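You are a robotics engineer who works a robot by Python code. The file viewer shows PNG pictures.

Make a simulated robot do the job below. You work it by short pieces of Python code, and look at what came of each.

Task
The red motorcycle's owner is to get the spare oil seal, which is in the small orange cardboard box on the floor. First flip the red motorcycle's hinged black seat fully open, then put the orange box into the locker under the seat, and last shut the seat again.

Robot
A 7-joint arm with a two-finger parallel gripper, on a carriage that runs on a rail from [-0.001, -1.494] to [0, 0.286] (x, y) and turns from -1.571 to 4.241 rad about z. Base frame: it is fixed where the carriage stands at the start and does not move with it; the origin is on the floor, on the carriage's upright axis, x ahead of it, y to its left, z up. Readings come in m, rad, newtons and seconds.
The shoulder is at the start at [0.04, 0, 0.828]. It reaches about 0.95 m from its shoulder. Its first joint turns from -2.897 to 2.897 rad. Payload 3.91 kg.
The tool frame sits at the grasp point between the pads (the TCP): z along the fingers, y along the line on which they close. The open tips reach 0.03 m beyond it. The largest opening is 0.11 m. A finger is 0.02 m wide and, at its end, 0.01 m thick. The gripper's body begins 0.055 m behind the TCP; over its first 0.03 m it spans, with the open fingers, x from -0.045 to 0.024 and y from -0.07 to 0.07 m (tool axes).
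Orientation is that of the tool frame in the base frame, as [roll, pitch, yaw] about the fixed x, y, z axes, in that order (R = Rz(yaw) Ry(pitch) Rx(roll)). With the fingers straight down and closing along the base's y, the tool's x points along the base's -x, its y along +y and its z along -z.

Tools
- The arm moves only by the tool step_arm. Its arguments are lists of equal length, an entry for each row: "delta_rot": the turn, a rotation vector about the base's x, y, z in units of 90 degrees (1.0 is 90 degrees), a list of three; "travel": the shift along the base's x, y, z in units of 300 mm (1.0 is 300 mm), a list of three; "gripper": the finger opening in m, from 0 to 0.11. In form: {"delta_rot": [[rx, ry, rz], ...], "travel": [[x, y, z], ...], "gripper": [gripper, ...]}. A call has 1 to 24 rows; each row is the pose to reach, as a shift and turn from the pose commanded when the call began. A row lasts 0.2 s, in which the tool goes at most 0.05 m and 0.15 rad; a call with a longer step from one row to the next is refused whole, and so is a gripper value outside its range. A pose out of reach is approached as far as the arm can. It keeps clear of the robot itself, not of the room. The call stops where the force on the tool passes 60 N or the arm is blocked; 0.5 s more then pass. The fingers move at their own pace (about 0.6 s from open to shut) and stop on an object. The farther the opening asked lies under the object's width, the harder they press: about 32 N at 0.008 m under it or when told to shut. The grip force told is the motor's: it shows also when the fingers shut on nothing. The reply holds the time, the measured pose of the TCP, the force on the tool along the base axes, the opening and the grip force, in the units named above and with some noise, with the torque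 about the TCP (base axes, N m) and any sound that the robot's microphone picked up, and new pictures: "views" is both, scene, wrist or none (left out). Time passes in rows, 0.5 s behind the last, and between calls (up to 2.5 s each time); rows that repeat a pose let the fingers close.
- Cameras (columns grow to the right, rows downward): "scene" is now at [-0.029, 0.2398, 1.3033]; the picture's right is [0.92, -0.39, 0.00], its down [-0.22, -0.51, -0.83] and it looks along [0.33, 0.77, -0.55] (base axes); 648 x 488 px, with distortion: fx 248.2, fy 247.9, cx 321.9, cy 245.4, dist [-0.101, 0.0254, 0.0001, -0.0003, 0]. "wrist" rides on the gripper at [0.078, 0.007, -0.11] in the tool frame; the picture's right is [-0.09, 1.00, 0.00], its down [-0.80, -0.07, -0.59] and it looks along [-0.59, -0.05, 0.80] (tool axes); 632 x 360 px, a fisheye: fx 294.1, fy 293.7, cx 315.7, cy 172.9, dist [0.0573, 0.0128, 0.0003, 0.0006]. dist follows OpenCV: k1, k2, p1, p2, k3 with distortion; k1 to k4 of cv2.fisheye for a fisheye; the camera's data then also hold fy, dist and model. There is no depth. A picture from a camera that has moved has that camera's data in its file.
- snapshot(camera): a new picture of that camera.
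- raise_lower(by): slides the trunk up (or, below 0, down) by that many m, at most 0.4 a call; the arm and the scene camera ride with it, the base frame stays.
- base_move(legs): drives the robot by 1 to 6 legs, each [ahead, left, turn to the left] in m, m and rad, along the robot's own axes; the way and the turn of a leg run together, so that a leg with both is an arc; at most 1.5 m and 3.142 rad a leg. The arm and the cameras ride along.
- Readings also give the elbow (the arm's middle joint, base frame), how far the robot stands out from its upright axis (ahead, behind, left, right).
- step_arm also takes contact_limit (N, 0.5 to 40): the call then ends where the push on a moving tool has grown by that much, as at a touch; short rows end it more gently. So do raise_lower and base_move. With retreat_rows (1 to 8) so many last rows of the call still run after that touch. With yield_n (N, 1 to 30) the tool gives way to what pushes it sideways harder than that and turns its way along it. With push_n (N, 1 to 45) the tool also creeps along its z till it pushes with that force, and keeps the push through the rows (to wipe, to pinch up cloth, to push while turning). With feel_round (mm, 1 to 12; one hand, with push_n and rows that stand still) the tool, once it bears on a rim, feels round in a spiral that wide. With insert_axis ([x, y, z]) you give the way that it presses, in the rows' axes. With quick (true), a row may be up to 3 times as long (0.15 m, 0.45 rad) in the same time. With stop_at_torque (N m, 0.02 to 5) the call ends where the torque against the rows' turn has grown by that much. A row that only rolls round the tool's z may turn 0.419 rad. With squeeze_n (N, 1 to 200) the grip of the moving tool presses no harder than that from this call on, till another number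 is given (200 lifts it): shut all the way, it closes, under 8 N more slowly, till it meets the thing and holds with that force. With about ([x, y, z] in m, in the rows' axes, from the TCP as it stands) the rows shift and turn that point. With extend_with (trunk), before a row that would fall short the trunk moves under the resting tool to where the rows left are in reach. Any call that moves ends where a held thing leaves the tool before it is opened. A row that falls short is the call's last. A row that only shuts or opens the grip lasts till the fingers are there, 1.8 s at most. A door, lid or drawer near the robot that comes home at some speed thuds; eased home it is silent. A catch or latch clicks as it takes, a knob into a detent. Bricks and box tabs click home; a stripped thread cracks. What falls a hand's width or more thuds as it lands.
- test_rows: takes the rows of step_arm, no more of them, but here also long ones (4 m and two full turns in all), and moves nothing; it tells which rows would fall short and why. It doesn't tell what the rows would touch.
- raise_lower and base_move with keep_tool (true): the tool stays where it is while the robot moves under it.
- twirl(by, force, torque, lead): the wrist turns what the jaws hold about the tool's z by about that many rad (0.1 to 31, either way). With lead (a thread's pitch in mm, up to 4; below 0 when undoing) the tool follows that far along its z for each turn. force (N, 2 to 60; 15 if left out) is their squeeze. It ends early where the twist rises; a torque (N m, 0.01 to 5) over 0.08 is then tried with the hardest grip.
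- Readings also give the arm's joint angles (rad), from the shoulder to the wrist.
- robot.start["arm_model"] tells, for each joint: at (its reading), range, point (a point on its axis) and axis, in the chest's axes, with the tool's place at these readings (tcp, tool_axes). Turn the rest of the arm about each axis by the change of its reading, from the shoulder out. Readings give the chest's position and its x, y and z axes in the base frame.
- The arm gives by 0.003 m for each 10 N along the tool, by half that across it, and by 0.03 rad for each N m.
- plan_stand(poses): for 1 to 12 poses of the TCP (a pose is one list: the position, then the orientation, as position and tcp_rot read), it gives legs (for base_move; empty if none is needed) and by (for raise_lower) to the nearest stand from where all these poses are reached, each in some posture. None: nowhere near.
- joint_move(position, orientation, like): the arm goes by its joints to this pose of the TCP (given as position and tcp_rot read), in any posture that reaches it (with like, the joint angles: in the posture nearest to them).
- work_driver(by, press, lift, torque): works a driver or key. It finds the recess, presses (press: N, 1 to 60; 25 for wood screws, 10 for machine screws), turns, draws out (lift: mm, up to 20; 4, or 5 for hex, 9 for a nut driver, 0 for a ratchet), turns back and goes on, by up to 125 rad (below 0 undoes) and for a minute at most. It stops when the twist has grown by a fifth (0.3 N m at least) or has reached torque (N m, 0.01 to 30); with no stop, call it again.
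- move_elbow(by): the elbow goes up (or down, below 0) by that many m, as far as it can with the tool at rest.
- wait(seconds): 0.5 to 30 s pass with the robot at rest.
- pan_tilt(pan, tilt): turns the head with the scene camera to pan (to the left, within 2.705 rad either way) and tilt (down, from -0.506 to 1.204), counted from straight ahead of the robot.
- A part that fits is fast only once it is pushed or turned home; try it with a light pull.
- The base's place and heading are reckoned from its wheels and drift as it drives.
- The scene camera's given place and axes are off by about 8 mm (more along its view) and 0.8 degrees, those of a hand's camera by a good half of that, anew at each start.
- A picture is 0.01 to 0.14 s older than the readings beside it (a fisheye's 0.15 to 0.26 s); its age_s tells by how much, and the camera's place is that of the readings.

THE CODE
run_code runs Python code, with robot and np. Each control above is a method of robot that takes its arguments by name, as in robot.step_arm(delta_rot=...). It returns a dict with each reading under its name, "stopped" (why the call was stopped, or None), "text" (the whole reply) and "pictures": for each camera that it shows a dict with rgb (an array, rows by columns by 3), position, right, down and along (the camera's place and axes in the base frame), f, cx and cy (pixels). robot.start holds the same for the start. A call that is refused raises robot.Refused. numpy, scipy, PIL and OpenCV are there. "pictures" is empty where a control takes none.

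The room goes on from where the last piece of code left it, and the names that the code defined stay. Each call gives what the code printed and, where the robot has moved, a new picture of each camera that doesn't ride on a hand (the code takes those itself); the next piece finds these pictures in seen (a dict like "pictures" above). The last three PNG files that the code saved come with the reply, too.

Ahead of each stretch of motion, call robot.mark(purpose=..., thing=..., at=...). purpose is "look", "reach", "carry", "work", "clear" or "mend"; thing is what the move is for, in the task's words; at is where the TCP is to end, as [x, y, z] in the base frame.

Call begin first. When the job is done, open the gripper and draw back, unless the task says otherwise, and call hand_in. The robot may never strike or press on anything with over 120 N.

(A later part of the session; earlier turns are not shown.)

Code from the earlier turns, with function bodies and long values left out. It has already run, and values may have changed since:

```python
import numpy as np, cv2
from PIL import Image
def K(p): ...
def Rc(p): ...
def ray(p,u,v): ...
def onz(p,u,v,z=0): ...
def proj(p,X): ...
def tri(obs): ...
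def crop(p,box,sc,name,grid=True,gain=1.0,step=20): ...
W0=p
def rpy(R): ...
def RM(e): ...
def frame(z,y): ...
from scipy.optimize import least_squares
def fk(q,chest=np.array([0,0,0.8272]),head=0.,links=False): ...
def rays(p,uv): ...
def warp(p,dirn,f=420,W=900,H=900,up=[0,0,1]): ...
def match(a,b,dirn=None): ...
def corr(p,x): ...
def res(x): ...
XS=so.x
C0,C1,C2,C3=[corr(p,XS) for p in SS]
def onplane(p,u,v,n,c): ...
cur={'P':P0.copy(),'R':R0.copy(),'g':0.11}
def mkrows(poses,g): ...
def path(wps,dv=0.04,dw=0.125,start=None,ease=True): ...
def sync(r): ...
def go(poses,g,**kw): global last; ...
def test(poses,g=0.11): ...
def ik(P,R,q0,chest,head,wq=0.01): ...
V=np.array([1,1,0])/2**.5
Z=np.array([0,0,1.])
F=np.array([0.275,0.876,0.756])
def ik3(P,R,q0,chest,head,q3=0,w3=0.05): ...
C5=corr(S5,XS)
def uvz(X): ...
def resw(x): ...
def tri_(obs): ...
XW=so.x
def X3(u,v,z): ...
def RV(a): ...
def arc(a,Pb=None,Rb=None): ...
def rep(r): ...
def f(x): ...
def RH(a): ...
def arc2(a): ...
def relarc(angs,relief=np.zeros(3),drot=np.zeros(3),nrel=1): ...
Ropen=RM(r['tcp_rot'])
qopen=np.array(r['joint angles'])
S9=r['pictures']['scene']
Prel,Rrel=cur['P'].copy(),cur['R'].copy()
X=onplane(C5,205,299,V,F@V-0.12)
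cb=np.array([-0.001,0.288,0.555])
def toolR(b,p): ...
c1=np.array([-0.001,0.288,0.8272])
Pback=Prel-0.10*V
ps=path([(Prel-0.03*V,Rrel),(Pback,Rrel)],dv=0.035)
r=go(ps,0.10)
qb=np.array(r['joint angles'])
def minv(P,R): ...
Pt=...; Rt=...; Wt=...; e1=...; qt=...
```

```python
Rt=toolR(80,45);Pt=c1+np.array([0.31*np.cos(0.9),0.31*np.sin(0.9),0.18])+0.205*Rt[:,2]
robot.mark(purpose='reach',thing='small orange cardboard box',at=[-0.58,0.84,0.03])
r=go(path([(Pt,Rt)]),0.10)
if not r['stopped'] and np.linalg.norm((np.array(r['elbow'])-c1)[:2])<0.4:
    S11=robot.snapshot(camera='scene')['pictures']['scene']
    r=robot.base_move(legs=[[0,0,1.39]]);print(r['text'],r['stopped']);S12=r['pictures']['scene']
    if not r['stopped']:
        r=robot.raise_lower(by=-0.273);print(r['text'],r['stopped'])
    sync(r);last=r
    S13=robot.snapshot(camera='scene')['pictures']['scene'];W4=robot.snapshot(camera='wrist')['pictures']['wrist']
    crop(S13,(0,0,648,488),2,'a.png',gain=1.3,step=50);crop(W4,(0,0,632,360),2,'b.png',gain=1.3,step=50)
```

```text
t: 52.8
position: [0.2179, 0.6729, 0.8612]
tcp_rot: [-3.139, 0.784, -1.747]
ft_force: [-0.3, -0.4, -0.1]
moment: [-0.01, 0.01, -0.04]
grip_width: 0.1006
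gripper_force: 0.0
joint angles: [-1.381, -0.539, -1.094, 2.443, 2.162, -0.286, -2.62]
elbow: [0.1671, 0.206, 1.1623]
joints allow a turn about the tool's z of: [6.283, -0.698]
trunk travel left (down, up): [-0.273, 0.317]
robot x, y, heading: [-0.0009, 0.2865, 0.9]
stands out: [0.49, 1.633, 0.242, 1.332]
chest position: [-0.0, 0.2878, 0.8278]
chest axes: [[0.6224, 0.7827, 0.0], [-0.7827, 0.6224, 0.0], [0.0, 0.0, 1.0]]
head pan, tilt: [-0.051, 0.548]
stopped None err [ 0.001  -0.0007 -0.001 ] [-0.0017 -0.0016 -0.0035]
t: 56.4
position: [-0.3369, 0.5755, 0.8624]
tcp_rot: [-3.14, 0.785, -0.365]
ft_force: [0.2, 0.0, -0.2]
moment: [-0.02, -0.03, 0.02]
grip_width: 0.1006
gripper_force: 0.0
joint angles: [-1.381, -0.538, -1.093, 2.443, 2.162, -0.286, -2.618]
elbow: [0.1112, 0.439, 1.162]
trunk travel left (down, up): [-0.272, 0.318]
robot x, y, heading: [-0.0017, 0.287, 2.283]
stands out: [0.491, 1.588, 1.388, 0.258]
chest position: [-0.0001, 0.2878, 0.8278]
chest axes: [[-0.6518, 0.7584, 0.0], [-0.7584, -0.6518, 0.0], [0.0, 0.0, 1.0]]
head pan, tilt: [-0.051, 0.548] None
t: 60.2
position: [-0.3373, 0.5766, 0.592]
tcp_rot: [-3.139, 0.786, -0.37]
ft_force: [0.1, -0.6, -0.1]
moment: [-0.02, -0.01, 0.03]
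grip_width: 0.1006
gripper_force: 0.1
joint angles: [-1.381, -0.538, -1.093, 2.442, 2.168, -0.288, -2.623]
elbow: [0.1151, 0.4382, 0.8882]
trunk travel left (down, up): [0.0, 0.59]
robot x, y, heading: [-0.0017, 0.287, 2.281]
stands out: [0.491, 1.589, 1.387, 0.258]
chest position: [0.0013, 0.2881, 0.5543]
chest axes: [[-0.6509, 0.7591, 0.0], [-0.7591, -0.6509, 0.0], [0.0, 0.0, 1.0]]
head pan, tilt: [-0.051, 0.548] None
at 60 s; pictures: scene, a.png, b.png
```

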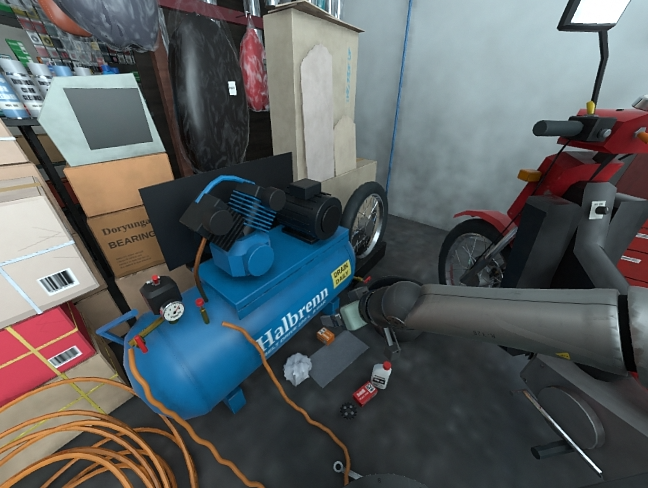

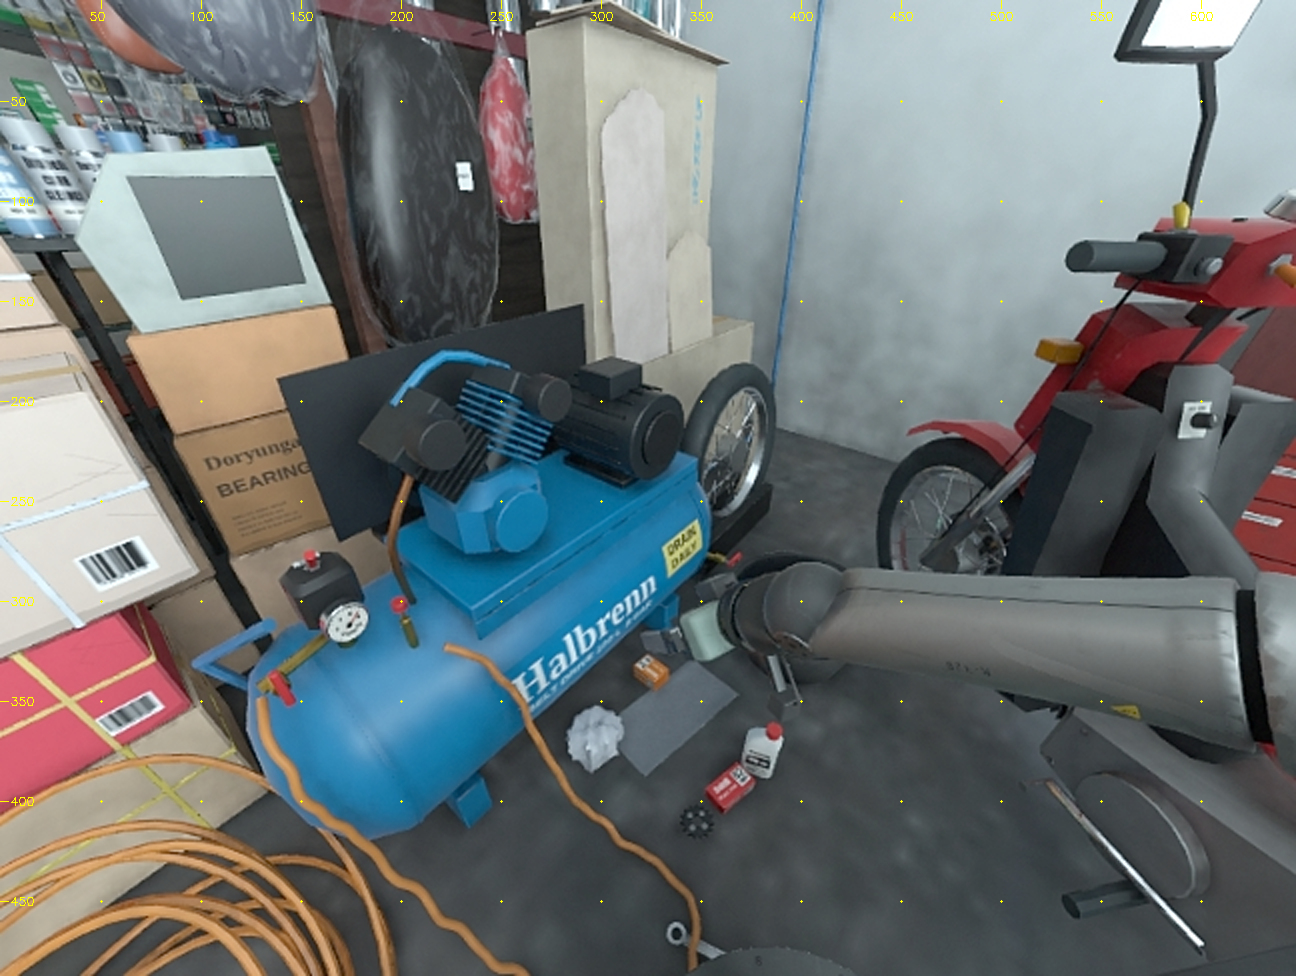

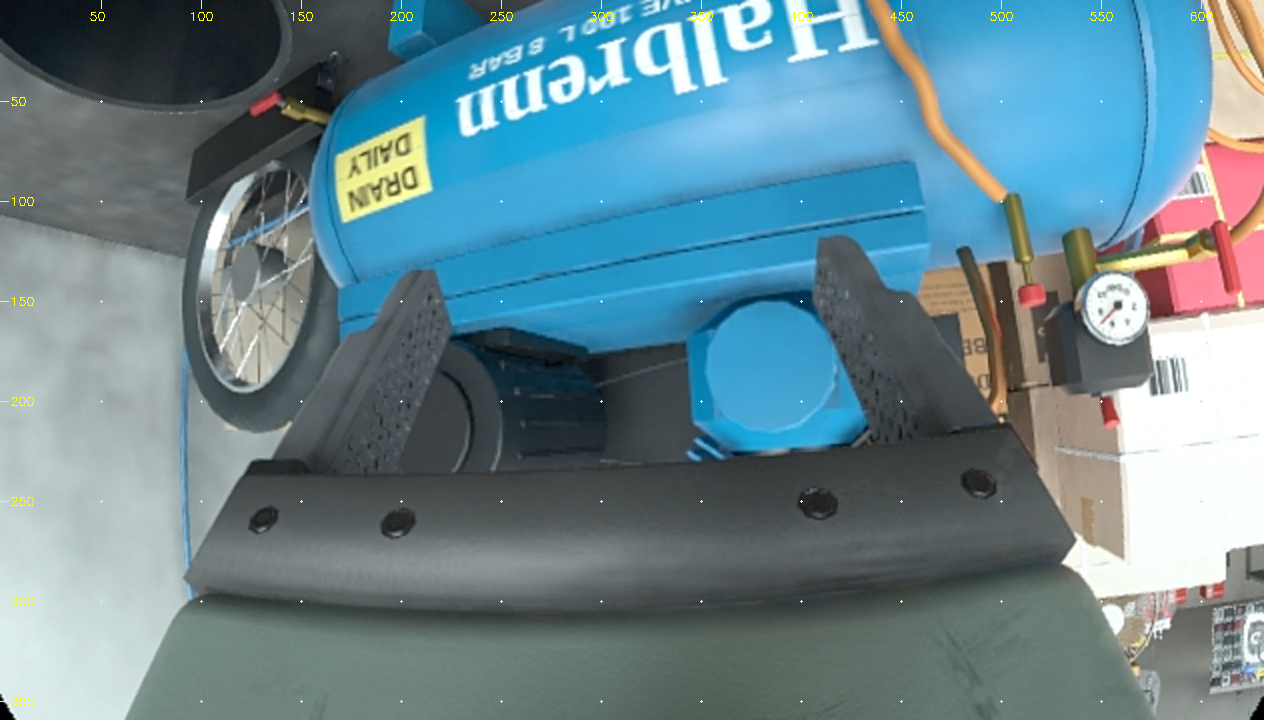

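```python
C12,C13,D4=corr(S12,XS),corr(S13,XS),corr(W4,XW)
crop(S13,(300,315,350,360),20,'a.png',gain=1.2,step=5)
print('box',tri([(C0,148,444.5),(C1,356,246),(C13,325.5,336)]))
print('hose top',tri([(C1,280,235.5),(C13,223,324),(D4,504,99)]))
print('hose knee',tri([(C1,299,243),(C13,245,333),(D4,466,58)]))
print('H',tri([(C1,306,257),(C13,263,353),(D4,432,8)]),'n',tri([(C1,363,212),(C13,325,287),(D4,230,67)]))
print('plate',tri([(C1,291,229),(C13,239.5,319),(D4,457,80)]))
for a,b in [((319,293),(288,400)),((332,306),(308,419)),((350,324),(338,440))]: print('hose',tri([(C1,*a),(C13,*b)]))
cb=np.array(r['chest position']);hd=2.28
for b in (150,155,160,165,170):
  for pch in (40,):
    R=toolR(b,pch);P=np.array([-0.596,0.845,0.031])-0.02*np.r_[R[:2,2]/np.linalg.norm(R[:2,2]),0]
    Wc=P-0.205*R[:,2];shp=cb+0.04*np.array([np.cos(hd),np.sin(hd),0])
    q,e1,e2=ik3(P,R,np.array([0,1.8,0,0.7,1.2,0.4,-1.2]),cb,hd);print(b,pch,round(np.linalg.norm(Wc-shp),4),q,round(e1,4),round(e2,3));test([(P,R)])
```

```text
box (array([-0.5906,  0.8382,  0.0286]), [array([ 0.7, -0.3]), array([-0.1,  0.1]), array([-0.3, -0.4])])
hose top (array([-0.6479,  0.4132,  0.4643]), [array([0.2, 0.2]), array([-0.3, -0.5]), array([ 0.3, -0.6])])
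hose knee (array([-0.6073,  0.4607,  0.4117]), [array([-1.8,  0.2]), array([ 2.6, -0.8]), array([ 0.4, -0.1])])
H (array([-0.5767,  0.4811,  0.3273]), [array([ 0.7, -1.2]), array([ 0., -3.]), array([ 5.9, -8.6])]) n (array([-0.6069,  0.8594,  0.3147]), [array([ 0.5, -0.9]), array([0.9, 0.6]), array([ 3.1, -0.7])])
plate (array([-0.6728,  0.4773,  0.4148]), [array([0.1, 1.5]), array([-0.9, -1.1]), array([-2.,  1.])])
hose (array([-0.4246,  0.4289,  0.2764]), [array([ 0.6, -0.1]), array([-0.8,  0.3])])
hose (array([-0.3709,  0.4559,  0.1785]), [array([-0.1,  0. ]), array([ 0.2, -0.1])])
hose (array([-0.2533,  0.448 ,  0.2368]), [array([-0.4, -0.1]), array([0.7, 0. ])])
150 40 0.721 [-0.0507  1.8037  0.0056  0.7015 -0.8009 -0.3033  0.5847] 0.0 0.0
1 would fall short: row 1 (row 1: joint 2, 3 at its end (1 is at the shoulder); short by 0.137 m and 0.035 rad; another posture of the arm reaches the last pose; with extend_with the robot looks for a place from which the rows are in reach)
155 40 0.7253 [-0.0289  1.8243 -0.0004  0.6509  2.0613  0.3422 -2.349 ] 0.0 0.0
1 would fall short: row 1 (row 1: joint 2, 3 at its end (1 is at the shoulder); short by 0.138 m and 0.017 rad; another posture of the arm reaches the last pose; with extend_with the robot looks for a place from which the rows are in reach)
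160 40 0.731 [-0.0057  1.8558  0.0013  0.5757  1.8044  0.3917 -2.1668] 0.0 0.0
1 would fall short: row 1 (row 1: joint 2, 3 at its end (1 is at the shoulder); short by 0.14 m and 0.017 rad; another posture of the arm reaches the last pose; with extend_with the robot looks for a place from which the rows are in reach)
165 40 0.738 [ 0.0153  1.9084  0.0015  0.4553  1.5571  0.4573 -1.9833] 0.0 0.0
1 would fall short: row 1 (row 1: joint 2, 3 at its end (1 is at the shoulder); short by 0.143 m and 0.035 rad; another posture of the arm reaches the last pose; with extend_with the robot looks for a place from which the rows are in reach)
170 40 0.7461 [ 0.033   2.0244  0.0003  0.2038  1.2709  0.5526 -1.7347] 0.0017 0.005
1 would fall short: row 1 (row 1: joint 2, 3 at its end (1 is at the shoulder); short by 0.145 m and 0.052 rad; no clear posture reaches the last pose from here; with extend_with the robot looks for a place from which the rows are in reach)
at 60 s; pictures: scene, a.png
```

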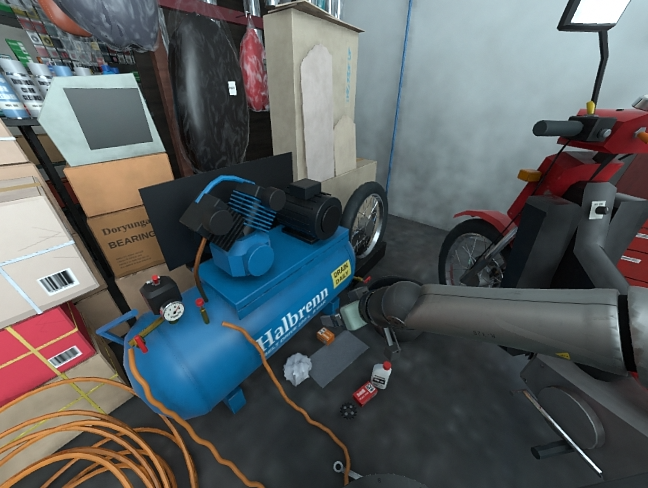

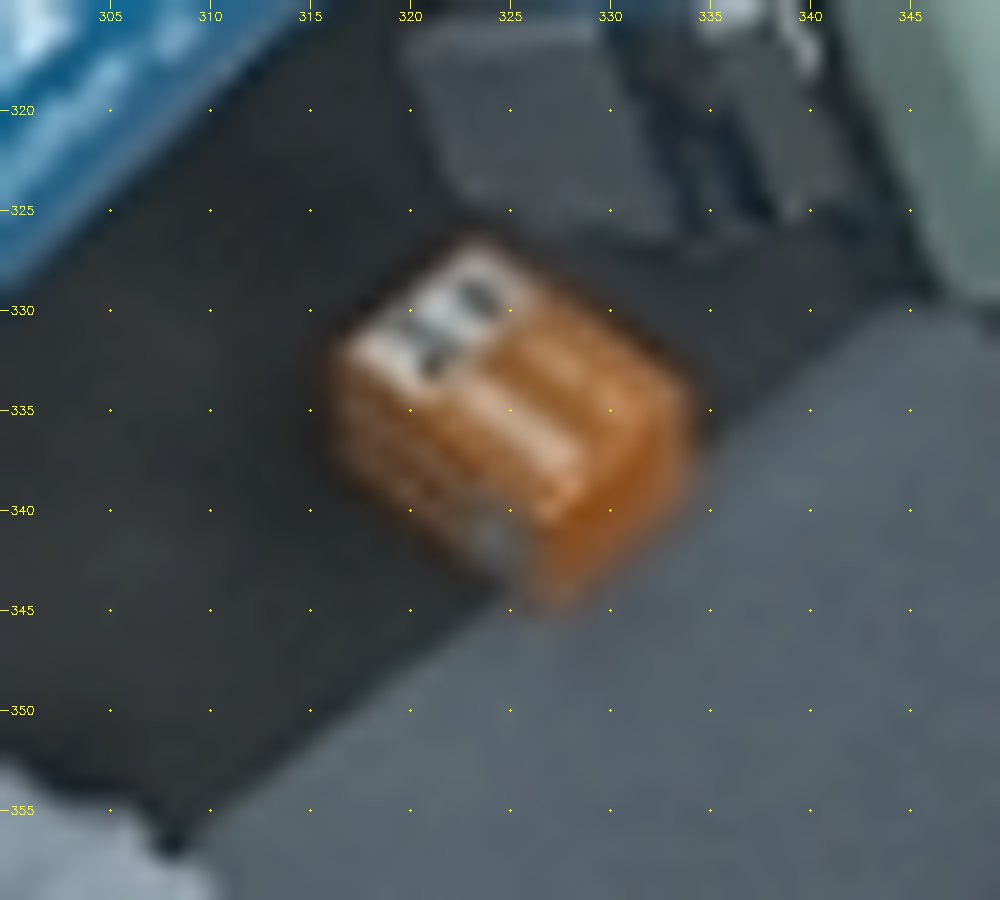

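```python
Q=np.array([onz(C13,u,v,0.03) for u,v in [(316,332),(323.5,326.3),(334,334),(326.8,340.7)]]);d=(Q[0]+Q[1]-Q[2]-Q[3])/2;print(Q,Q.mean(0),np.linalg.norm(d),np.degrees(np.arctan2(d[1],d[0])),np.linalg.norm(Q[0]-Q[1]),onz(C13,327,345.3,0))
Rb=toolR(162,42);hz=np.r_[Rb[:2,2]/np.linalg.norm(Rb[:2,2]),0]
Pb=np.array([-0.593,0.841,0.031])-0.02*hz
Pb0=Pb-0.06*Rb[:,2]+[0,0,0.015]
qc=np.array(r['joint angles'])
qp,e1,e2=ik3(Pb0,Rb,np.array([0,1.7,0,0.9,2.0,0.4,-2.3]),cb,hd);print(qp,e1,Pb0)
for a in np.linspace(0,1,11):
    P,R,L=fk(qc+(qp-qc)*a,cb,hd,True);print(P,'cam',P+R@[0.095,0.007,-0.125],'elbow',L[3])
```

```text
[[-0.6385  0.827   0.03  ]
 [-0.6309  0.8778  0.03  ]
 [-0.5616  0.8713  0.03  ]
 [-0.566   0.8185  0.03  ]] [-0.5992  0.8487  0.03  ] 0.07124034595128874 173.95627630409203 0.051314161717310285 [-0.5624  0.8162  0.    ]
[ 0.0376  1.5503 -0.0004  1.1069  2.0935  0.4938 -2.5672] 1.440236633329385e-06 [-0.5316  0.821   0.0861]
[-0.3363  0.5751  0.5902] cam [-0.1938  0.5125  0.6117] elbow [0.1146 0.4369 0.8896]
[-0.369   0.617   0.6402] cam [-0.2301  0.5437  0.6469] elbow [0.0594 0.3858 0.9207]
[-0.413   0.646   0.6703] cam [-0.275   0.5708  0.6676] elbow [-0.0106  0.3518  0.9345]
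[-0.4659  0.6702  0.6712] cam [-0.3261  0.5986  0.666 ] elbow [-0.0877  0.3389  0.9304]
[-0.5203  0.6957  0.6391] cam [-0.3773  0.6305  0.6377] elbow [-0.1635  0.3483  0.9089]
[-0.5664  0.7247  0.5759] cam [-0.4204  0.6669  0.5823] elbow [-0.2297  0.378   0.871 ]
[-0.5964  0.755   0.4883] cam [-0.4483  0.7044  0.5032] elbow [-0.2795  0.4232  0.8188]
[-0.6061  0.7826  0.3861] cam [-0.457   0.7377  0.4073] elbow [-0.3082  0.4775  0.7548]
[-0.5961  0.8034  0.2796] cam [-0.4466  0.7611  0.3027] elbow [-0.3137  0.5329  0.6821]
[-0.5699  0.816   0.1777] cam [-0.4207  0.7708  0.1978] elbow [-0.297   0.5816  0.6041]
[-0.5316  0.821   0.0861] cam [-0.3849  0.766   0.0992] elbow [-0.2616  0.6165  0.5243]
at 60 s; pictures: none, as the robot has not moved
```

```python
for Pm_,b,pch in [([-0.40,0.66,0.42],165,48),([-0.43,0.71,0.33],165,48),([-0.45,0.76,0.26],165,48)]:
    Rm_=toolR(b,pch)
    qm,e1,e2=ik3(np.array(Pm_),Rm_,np.array([0,0.9,0,1.9,2.0,0.4,-2.3]),cb,hd);print(Pm_,qm,e1)
    for a in np.linspace(0.2,1,5):
        P,R,L=fk(qc+(qm-qc)*a,cb,hd,True);print('   ',P)
    for a in np.linspace(0.25,.75,3):
        P,R,L=fk(qm+(qp-qm)*a,cb,hd,True);print('      ',P)
    test([(np.array(Pm_),Rm_)])
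test([(Pb0,Rb)])
```

```text
[-0.4, 0.66, 0.42] [ 0.0385  0.451  -0.0003  2.2395  1.9511  0.4441 -2.4917] 8.350258446076759e-07
    [-0.3508  0.599   0.6217]
    [-0.3734  0.6171  0.6119]
    [-0.3933  0.6365  0.5638]
    [-0.4017  0.6529  0.4923]
    [-0.4   0.66  0.42]
       [-0.4552  0.728   0.3588]
       [-0.4972  0.7796  0.2783]
       [-0.5232  0.8113  0.1849]
1 every row is in reach
[-0.43, 0.71, 0.33] [ 0.0548  0.7511 -0.0009  2.0325  2.0959  0.4914 -2.6708] 1.0181549373859164e-06
    [-0.3629  0.6088  0.626 ]
    [-0.4003  0.6374  0.6067]
    [-0.4298  0.6697  0.5347]
    [-0.4379  0.6971  0.4317]
    [-0.43  0.71  0.33]
       [-0.468   0.7549  0.2769]
       [-0.4982  0.7889  0.2166]
       [-0.5196  0.8111  0.1521]
1 every row is in reach
[-0.45, 0.76, 0.26] [ 0.0839  0.9788 -0.0009  1.7968  2.0467  0.4966 -2.6455] 6.86129545266088e-07
    [-0.3735  0.622   0.6362]
    [-0.4252  0.6615  0.6136]
    [-0.4639  0.7064  0.5216]
    [-0.4694  0.7437  0.3896]
    [-0.45  0.76  0.26]
       [-0.4767  0.7852  0.2188]
       [-0.4995  0.8039  0.1754]
       [-0.5179  0.8158  0.1308]
1 every row is in reach
1 would fall short: row 1 (row 1: joint 2, 3 at its end (1 is at the shoulder); short by 0.071 m and 0.0 rad; another posture of the arm reaches the last pose; with extend_with the robot looks for a place from which the rows are in reach)
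at 60 s; pictures: scene
```

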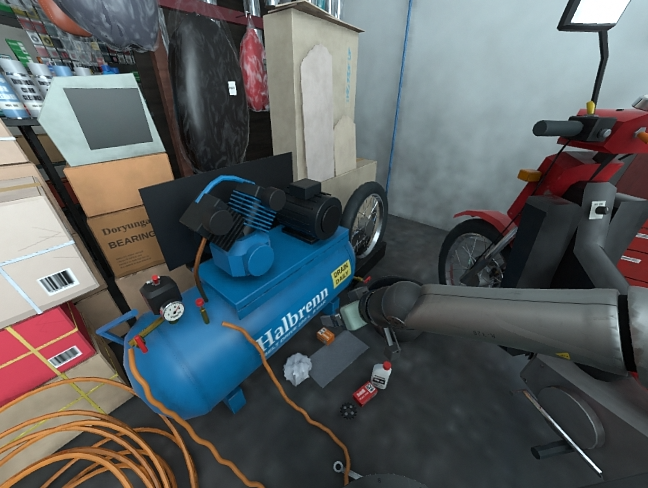

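```python
Pm_=np.array([-0.43,0.71,0.33]);Rm_=toolR(165,50)
qm,e1,e2=ik3(Pm_,Rm_,np.array([0,0.9,0,1.9,2.0,0.4,-2.3]),cb,hd)
fl=lambda v:[float(a) for a in v]
r=robot.joint_move(position=fl(Pm_),orientation=fl(rpy(Rm_)),like=fl(qm));print(r['text'],r['stopped'])
cur['P'],cur['R']=Pm_.copy(),Rm_.copy()
test(path([(Pb0,Rb)]));test(path([(Pb0,Rb),(Pb,Rb)]))
```

```text
t: 64.4
position: [-0.4302, 0.711, 0.3306]
tcp_rot: [-3.14, 0.699, -0.26]
ft_force: [0.1, -0.3, 0.8]
moment: [0.02, -0.01, 0.01]
grip_width: 0.1006
gripper_force: 0.1
joint angles: [0.026, 0.744, -0.028, 2.025, 2.039, 0.466, -2.599]
elbow: [-0.2057, 0.5432, 0.8087]
trunk travel left (down, up): [0.0, 0.59]
robot x, y, heading: [-0.0017, 0.287, 2.281]
stands out: [0.656, 1.589, 1.387, 0.224]
chest position: [-0.0002, 0.2881, 0.5553]
chest axes: [[-0.651, 0.7591, 0.0], [-0.7591, -0.651, 0.0], [0.0, 0.0, 1.0]]
head pan, tilt: [-0.051, 0.548] None
9 every row is in reach
10 every row is in reach
at 64 s; pictures: scene
```

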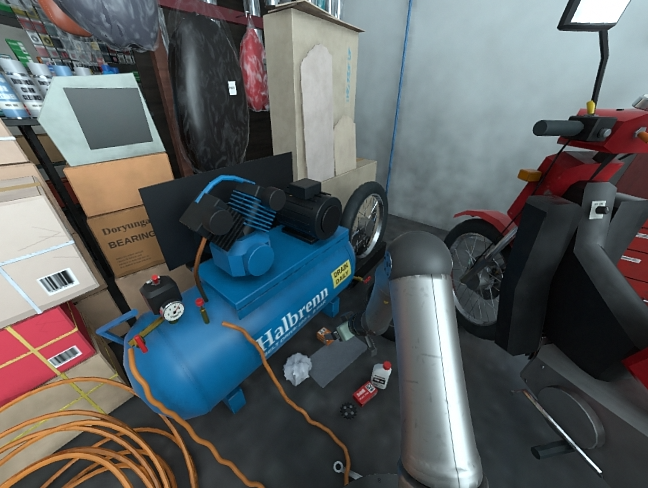

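```python
r=go(path([(Pb0,Rb)]),0.10,views='both')
W5=robot.snapshot(camera='wrist')['pictures']['wrist'];D5=corr(W5,XW);S14=r['pictures']['scene']
crop(W5,(0,0,632,360),2,'a.png',gain=1.4,step=20)
crop(S14,(270,280,430,430),6,'b.png',gain=1.4,step=10)
```

```text
t: 66.5
position: [-0.5317, 0.8202, 0.0849]
tcp_rot: [-3.14, 0.835, -0.313]
ft_force: [-0.4, 0.8, -0.5]
moment: [0.0, 0.02, 0.04]
grip_width: 0.1006
gripper_force: 0.0
joint angles: [0.024, 1.552, -0.019, 1.11, 2.108, 0.504, -2.564]
elbow: [-0.2644, 0.6175, 0.5276]
joints allow a turn about the tool's z of: [6.283, -1.396]
trunk travel left (down, up): [0.0, 0.59]
robot x, y, heading: [-0.0017, 0.287, 2.281]
stands out: [0.806, 1.589, 1.387, 0.224]
chest position: [0.0005, 0.2886, 0.5546]
chest axes: [[-0.6509, 0.7591, 0.0], [-0.7591, -0.6509, 0.0], [0.0, 0.0, 1.0]]
head pan, tilt: [-0.051, 0.548]
stopped None err [-0.0001 -0.0008 -0.0012] [ 0.0002 -0.003  -0.    ]
at 67 s; pictures: scene, a.png, b.png
```

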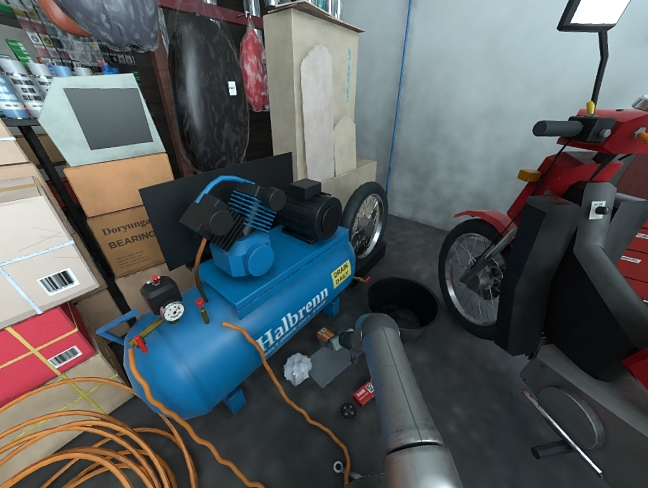

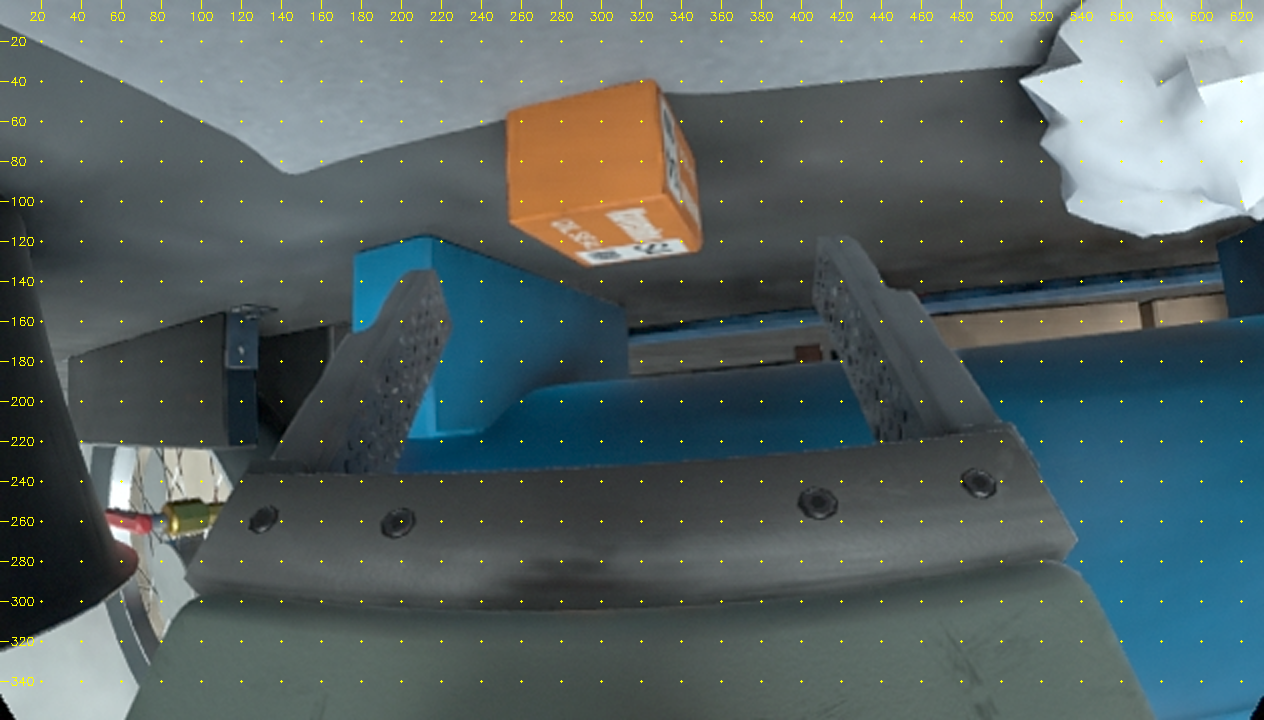

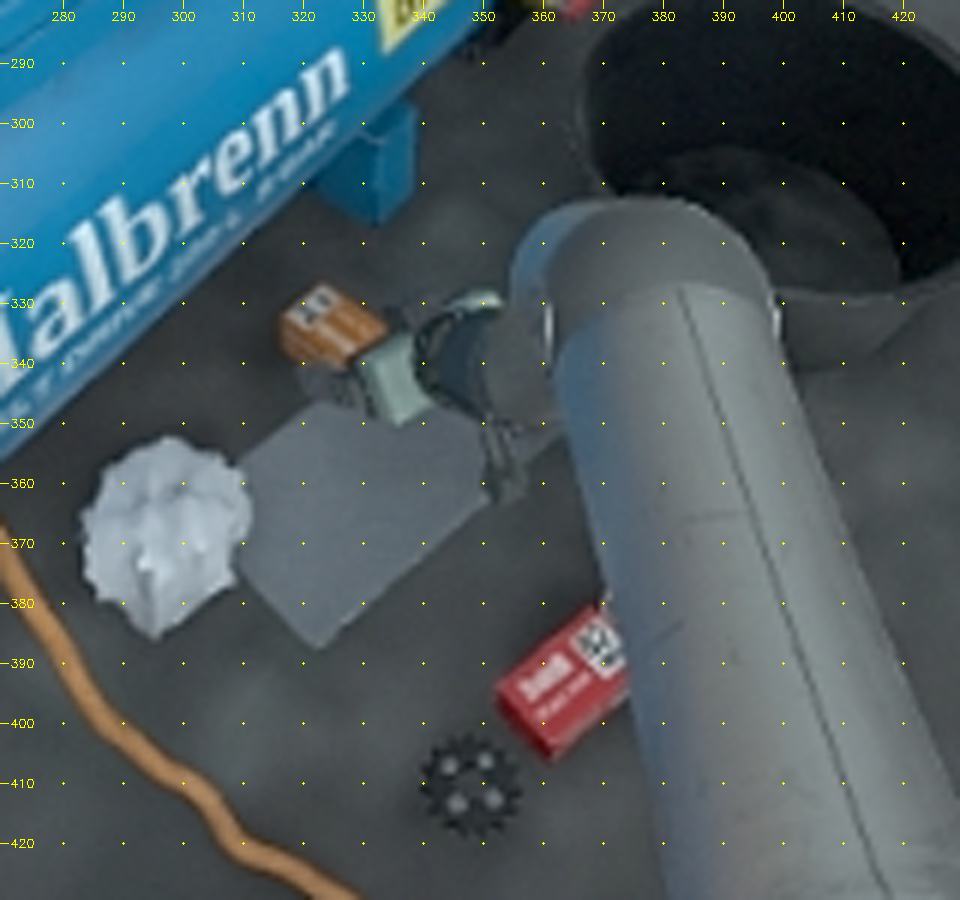

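```python
obs=[(D5,(-1,-1,0),(252.5,55.5)),(D5,(-1,1,0),(327.5,38)),(D5,(-1,-1,1),(254.5,111)),(D5,(-1,1,1),(332,96.5)),(D5,(1,-1,1),(292,133)),(D5,(1,1,1),(351,125)),(D5,(1,1,0),(347.5,80))]
def bc(x,c):
    a=np.array([np.cos(x[2]),np.sin(x[2]),0]);l=np.cross(Z,a);return np.array([x[0],x[1],x[6]])+a*c[0]*x[3]/2+l*c[1]*x[4]/2+Z*c[2]*x[5]
o=least_squares(lambda x:np.r_[np.concatenate([proj(p,bc(x,c))[0]-uv for p,c,uv in obs]),x[6]*1000],[-0.595,0.843,3.05,0.07,0.045,0.033,0],x_scale=0.01);BX=o.x;print(BX,np.degrees(BX[2]),np.round(o.fun,1))
for b in (162,165,167,169):
    for back in (0.012,0.02):
        R=toolR(b,41);hz=np.r_[R[:2,2]/np.linalg.norm(R[:2,2]),0];P=np.array([BX[0],BX[1],0.032])-back*hz
        print(b,back,P,round(np.linalg.norm(P-0.205*R[:,2]-cb-0.04*np.array([np.cos(hd),np.sin(hd),0])),4),end=' ');test(path([(P,R)],dv=0.02))
```

```text
[-0.5944  0.8441  3.0507  0.0673  0.0504  0.0391  0.    ] 174.79422729917613 [ 0.9 -0.3 -0.3  0.5 -1.  -0.7  0.1  0.5 -0.1 -0.   0.6  0.2 -0.1 -0.2
  0. ]
162 0.012 [-0.583   0.8403  0.032 ] 0.7377 5 every row is in reach
162 0.02 [-0.5754  0.8379  0.032 ] 0.7318 5 every row is in reach
165 0.012 [-0.5828  0.8409  0.032 ] 0.7417 5 every row is in reach
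165 0.02 [-0.5751  0.8389  0.032 ] 0.7361 5 every row is in reach
167 0.012 [-0.5827  0.8414  0.032 ] 0.7446 5 every row is in reach
167 0.02 [-0.5749  0.8396  0.032 ] 0.7392 5 every row is in reach
169 0.012 [-0.5826  0.8418  0.032 ] 0.7477 5 every row is in reach
169 0.02 [-0.5748  0.8402  0.032 ] 0.7424 5 every row is in reach
at 67 s; pictures: scene
```

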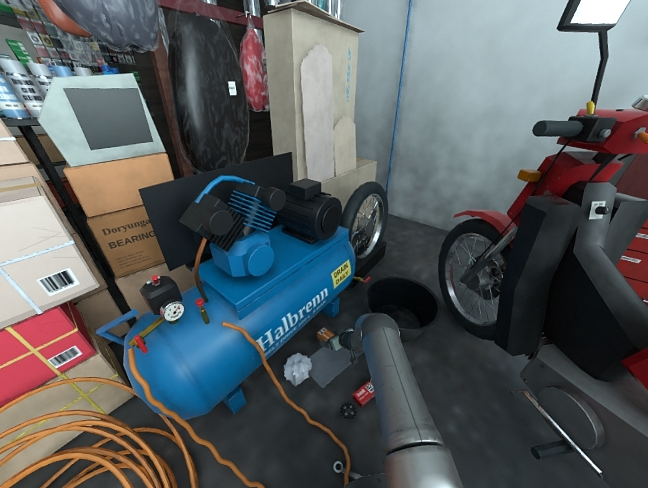

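```python
Rb=toolR(164,41);hz=np.r_[Rb[:2,2]/np.linalg.norm(Rb[:2,2]),0];Pb=np.array([BX[0],BX[1]+0.001,0.035])-0.017*hz
robot.mark(purpose='reach',thing='small orange cardboard box',at=fl(Pb))
r=go(path([(Pb,Rb)],dv=0.016),0.10,views='wrist')
Wa=r['pictures']['wrist']
if not r['stopped'] and np.linalg.norm(r['ft_force'])<4 and np.linalg.norm(np.array(r['position'])-Pb)<0.008:
    r=go([(Pb,Rb)],0.0,squeeze_n=14)
Wb=robot.snapshot(camera='wrist')['pictures']['wrist']
Image.fromarray(np.vstack([Wa['rgb'][::-1,::-1],Wb['rgb'][::-1,::-1]])).resize((948,1080)).save('a.png')
```

```text
t: 68.0
position: [-0.5771, 0.839, 0.0346]
tcp_rot: [3.135, 0.857, -0.283]
ft_force: [0.7, 0.3, -0.2]
moment: [-0.02, -0.01, 0.04]
grip_width: 0.1006
gripper_force: 0.1
joint angles: [-0.021, 1.876, -0.106, 0.511, 1.695, 0.466, -1.995]
elbow: [-0.2575, 0.5803, 0.4068]
joints allow a turn about the tool's z of: [4.887, -1.047]
trunk travel left (down, up): [0.0, 0.59]
robot x, y, heading: [-0.0017, 0.287, 2.281]
stands out: [0.851, 1.589, 1.387, 0.224]
chest position: [0.0004, 0.2886, 0.5546]
chest axes: [[-0.6509, 0.7591, -0.0001], [-0.7591, -0.6509, 0.0], [0.0, 0.0, 1.0]]
head pan, tilt: [-0.051, 0.548]
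stopped None err [ 0.001  -0.0014 -0.0004] [-0.0037  0.0029  0.0012]
t: 70.9
position: [-0.5772, 0.8394, 0.035]
tcp_rot: [3.136, 0.856, -0.284]
ft_force: [-0.4, 0.9, 0.5]
mean force: [0.12, 0.1, -0.03]
moment: [-0.06, -0.02, 0.06]
grip_width: 0.0493
gripper_force: 11.4
joint angles: [-0.021, 1.876, -0.105, 0.513, 1.696, 0.466, -1.997]
elbow: [-0.2575, 0.5803, 0.4068]
joints allow a turn about the tool's z of: [4.887, -1.047]
trunk travel left (down, up): [0.0, 0.59]
robot x, y, heading: [-0.0017, 0.287, 2.281]
stands out: [0.838, 1.589, 1.387, 0.224]
chest position: [0.0005, 0.2886, 0.5546]
chest axes: [[-0.6509, 0.7591, 0.0], [-0.7591, -0.6509, 0.0], [0.0, 0.0, 1.0]]
head pan, tilt: [-0.051, 0.548]
stopped None err [ 0.0009 -0.001   0.    ] [-0.0033  0.0018 -0.0005]
at 71 s; pictures: scene, a.png
```

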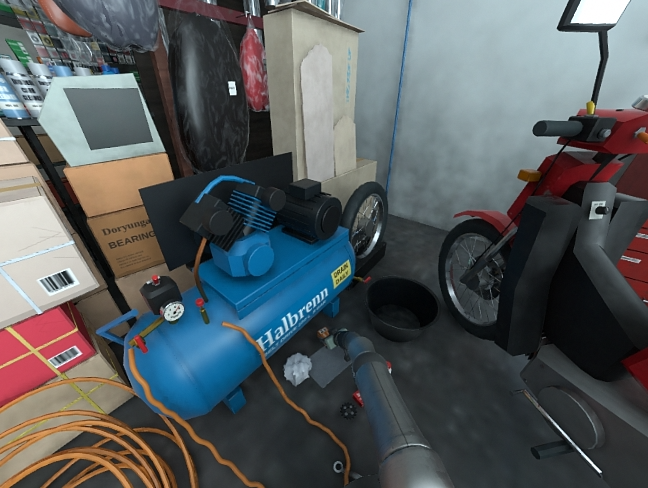

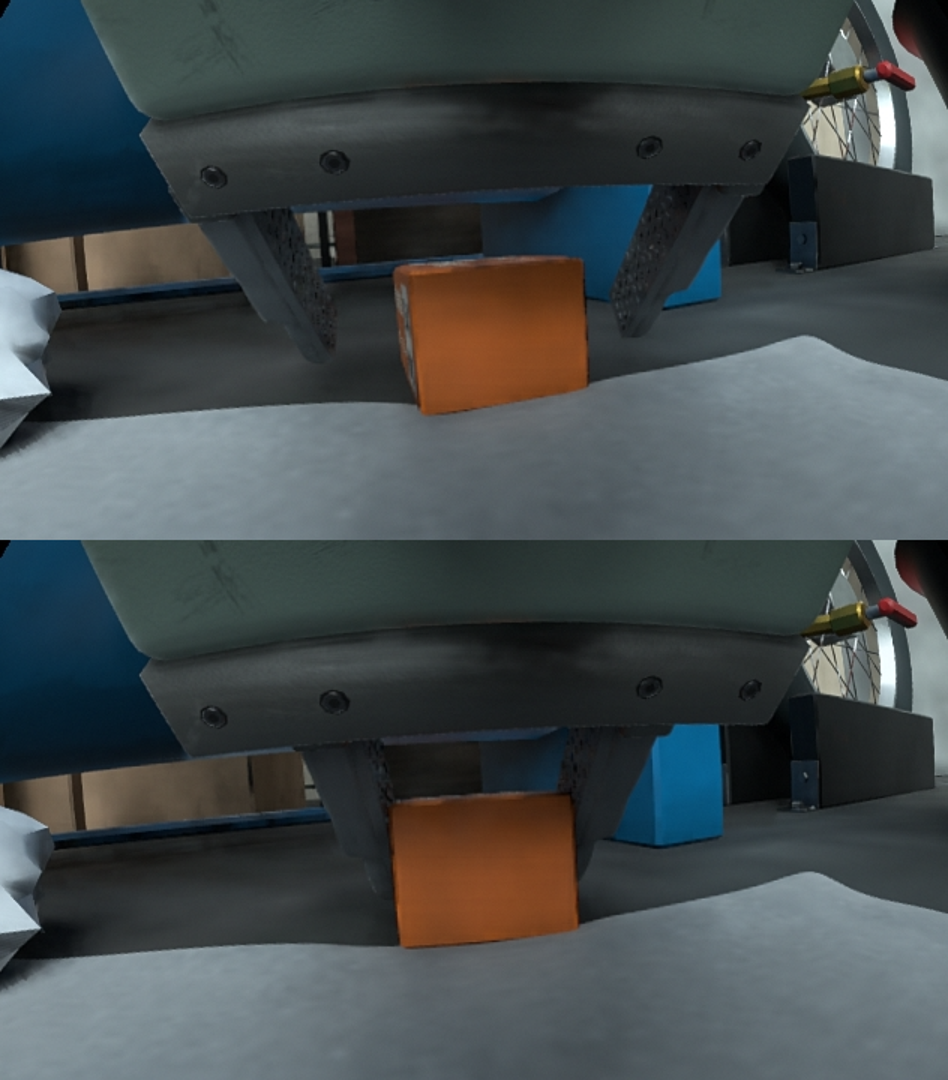

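```python
Pplace=X3(0.11,0.088,0.725)
robot.mark(purpose='carry',thing='small orange cardboard box',at=fl(Pplace))
Pt2=np.array([-0.35,0.60,0.53]);Rt2=toolR(160,44)
ps=path([(Pb-0.03*hz+[0,0,0.05],Rb),(np.array([-0.445,0.725,0.30]),toolR(166,50)),(Pt2,Rt2)])
t=robot.test_rows(**mkrows(ps,0.0))['text'];print(len(ps),t)
if 'every row' in t:
    r=go(ps,0.0,views='wrist')
    Image.fromarray(np.vstack([Wb['rgb'][::-1,::-1],r['pictures']['wrist']['rgb'][::-1,::-1]])).save('a.png')
```

```text
16 every row is in reach
t: 74.6
position: [-0.3504, 0.5996, 0.5286]
tcp_rot: [-3.141, 0.8, -0.348]
ft_force: [-0.8, 0.1, -0.5]
moment: [0.0, 0.01, 0.01]
grip_width: 0.0487
gripper_force: 11.8
joint angles: [0.059, 0.024, 0.03, 2.463, 1.738, 0.384, -2.152]
elbow: [-0.0547, 0.3553, 0.9342]
joints allow a turn about the tool's z of: [5.061, -0.873]
trunk travel left (down, up): [0.0, 0.59]
robot x, y, heading: [-0.0017, 0.287, 2.281]
stands out: [0.506, 1.589, 1.387, 0.224]
chest position: [0.0005, 0.2886, 0.5544]
chest axes: [[-0.6509, 0.7591, 0.0], [-0.7591, -0.6509, 0.0], [0.0, 0.0, 1.0]]
head pan, tilt: [-0.051, 0.548]
stopped None err [-0.0004 -0.0004 -0.0014] [-0.0006 -0.0028  0.0006]
at 75 s; pictures: scene, a.png
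```

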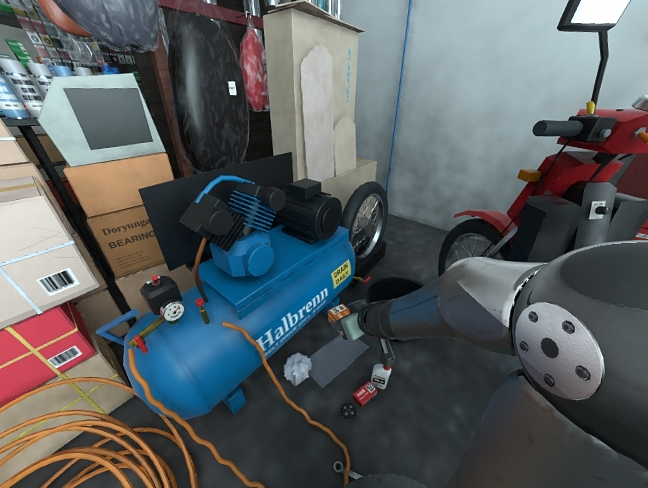

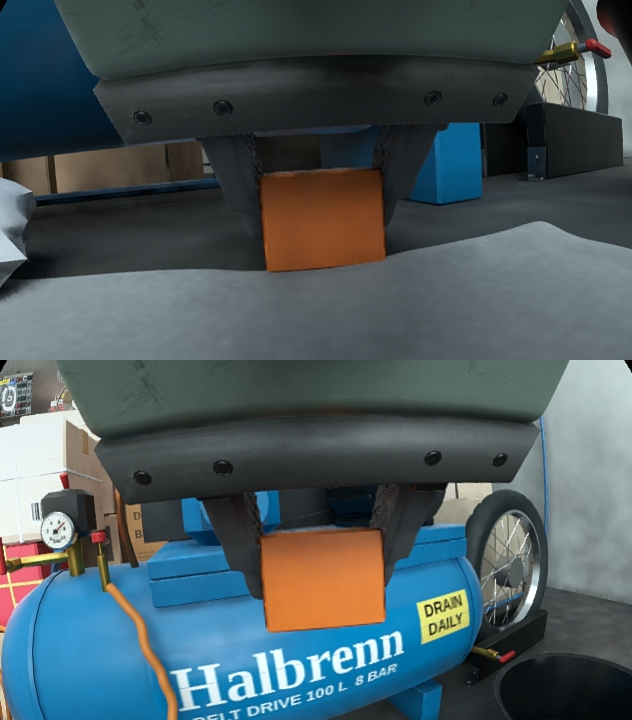

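```python
r=robot.raise_lower(by=0.29);print(r['stopped'])
if not r['stopped']:
    r=robot.base_move(legs=[[0,0,-1.42]]);print(r['text'],r['stopped'])
sync(r);last=r
S15=robot.snapshot(camera='scene')['pictures']['scene'];W6=robot.snapshot(camera='wrist')['pictures']['wrist']
crop(S9,(300,245,390,320),12,'a.png',gain=2.2,step=10)
crop(W6,(0,0,632,360),2,'b.png',gain=1.6,step=20)
crop(S15,(260,200,420,340),7,'c.png',gain=2.0,step=10)
```

```text
None
t: 82.5
position: [0.2593, 0.6794, 0.8189]
tcp_rot: [-3.141, 0.8, -1.774]
ft_force: [-1.1, -0.1, -1.0]
moment: [-0.01, 0.0, -0.03]
grip_width: 0.0487
gripper_force: 11.7
joint angles: [0.049, 0.024, 0.017, 2.461, 1.737, 0.386, -2.15]
elbow: [0.0595, 0.3549, 1.2257]
trunk travel left (down, up): [-0.29, 0.3]
robot x, y, heading: [-0.0023, 0.2859, 0.85]
stands out: [0.506, 1.578, 0.242, 1.399]
chest position: [-0.0005, 0.2884, 0.8446]
chest axes: [[0.658, 0.753, 0.0], [-0.753, 0.658, 0.0], [0.0, 0.0, 1.0]]
head pan, tilt: [-0.051, 0.548] None
at 83 s; pictures: scene, a.png, b.png, c.png
```

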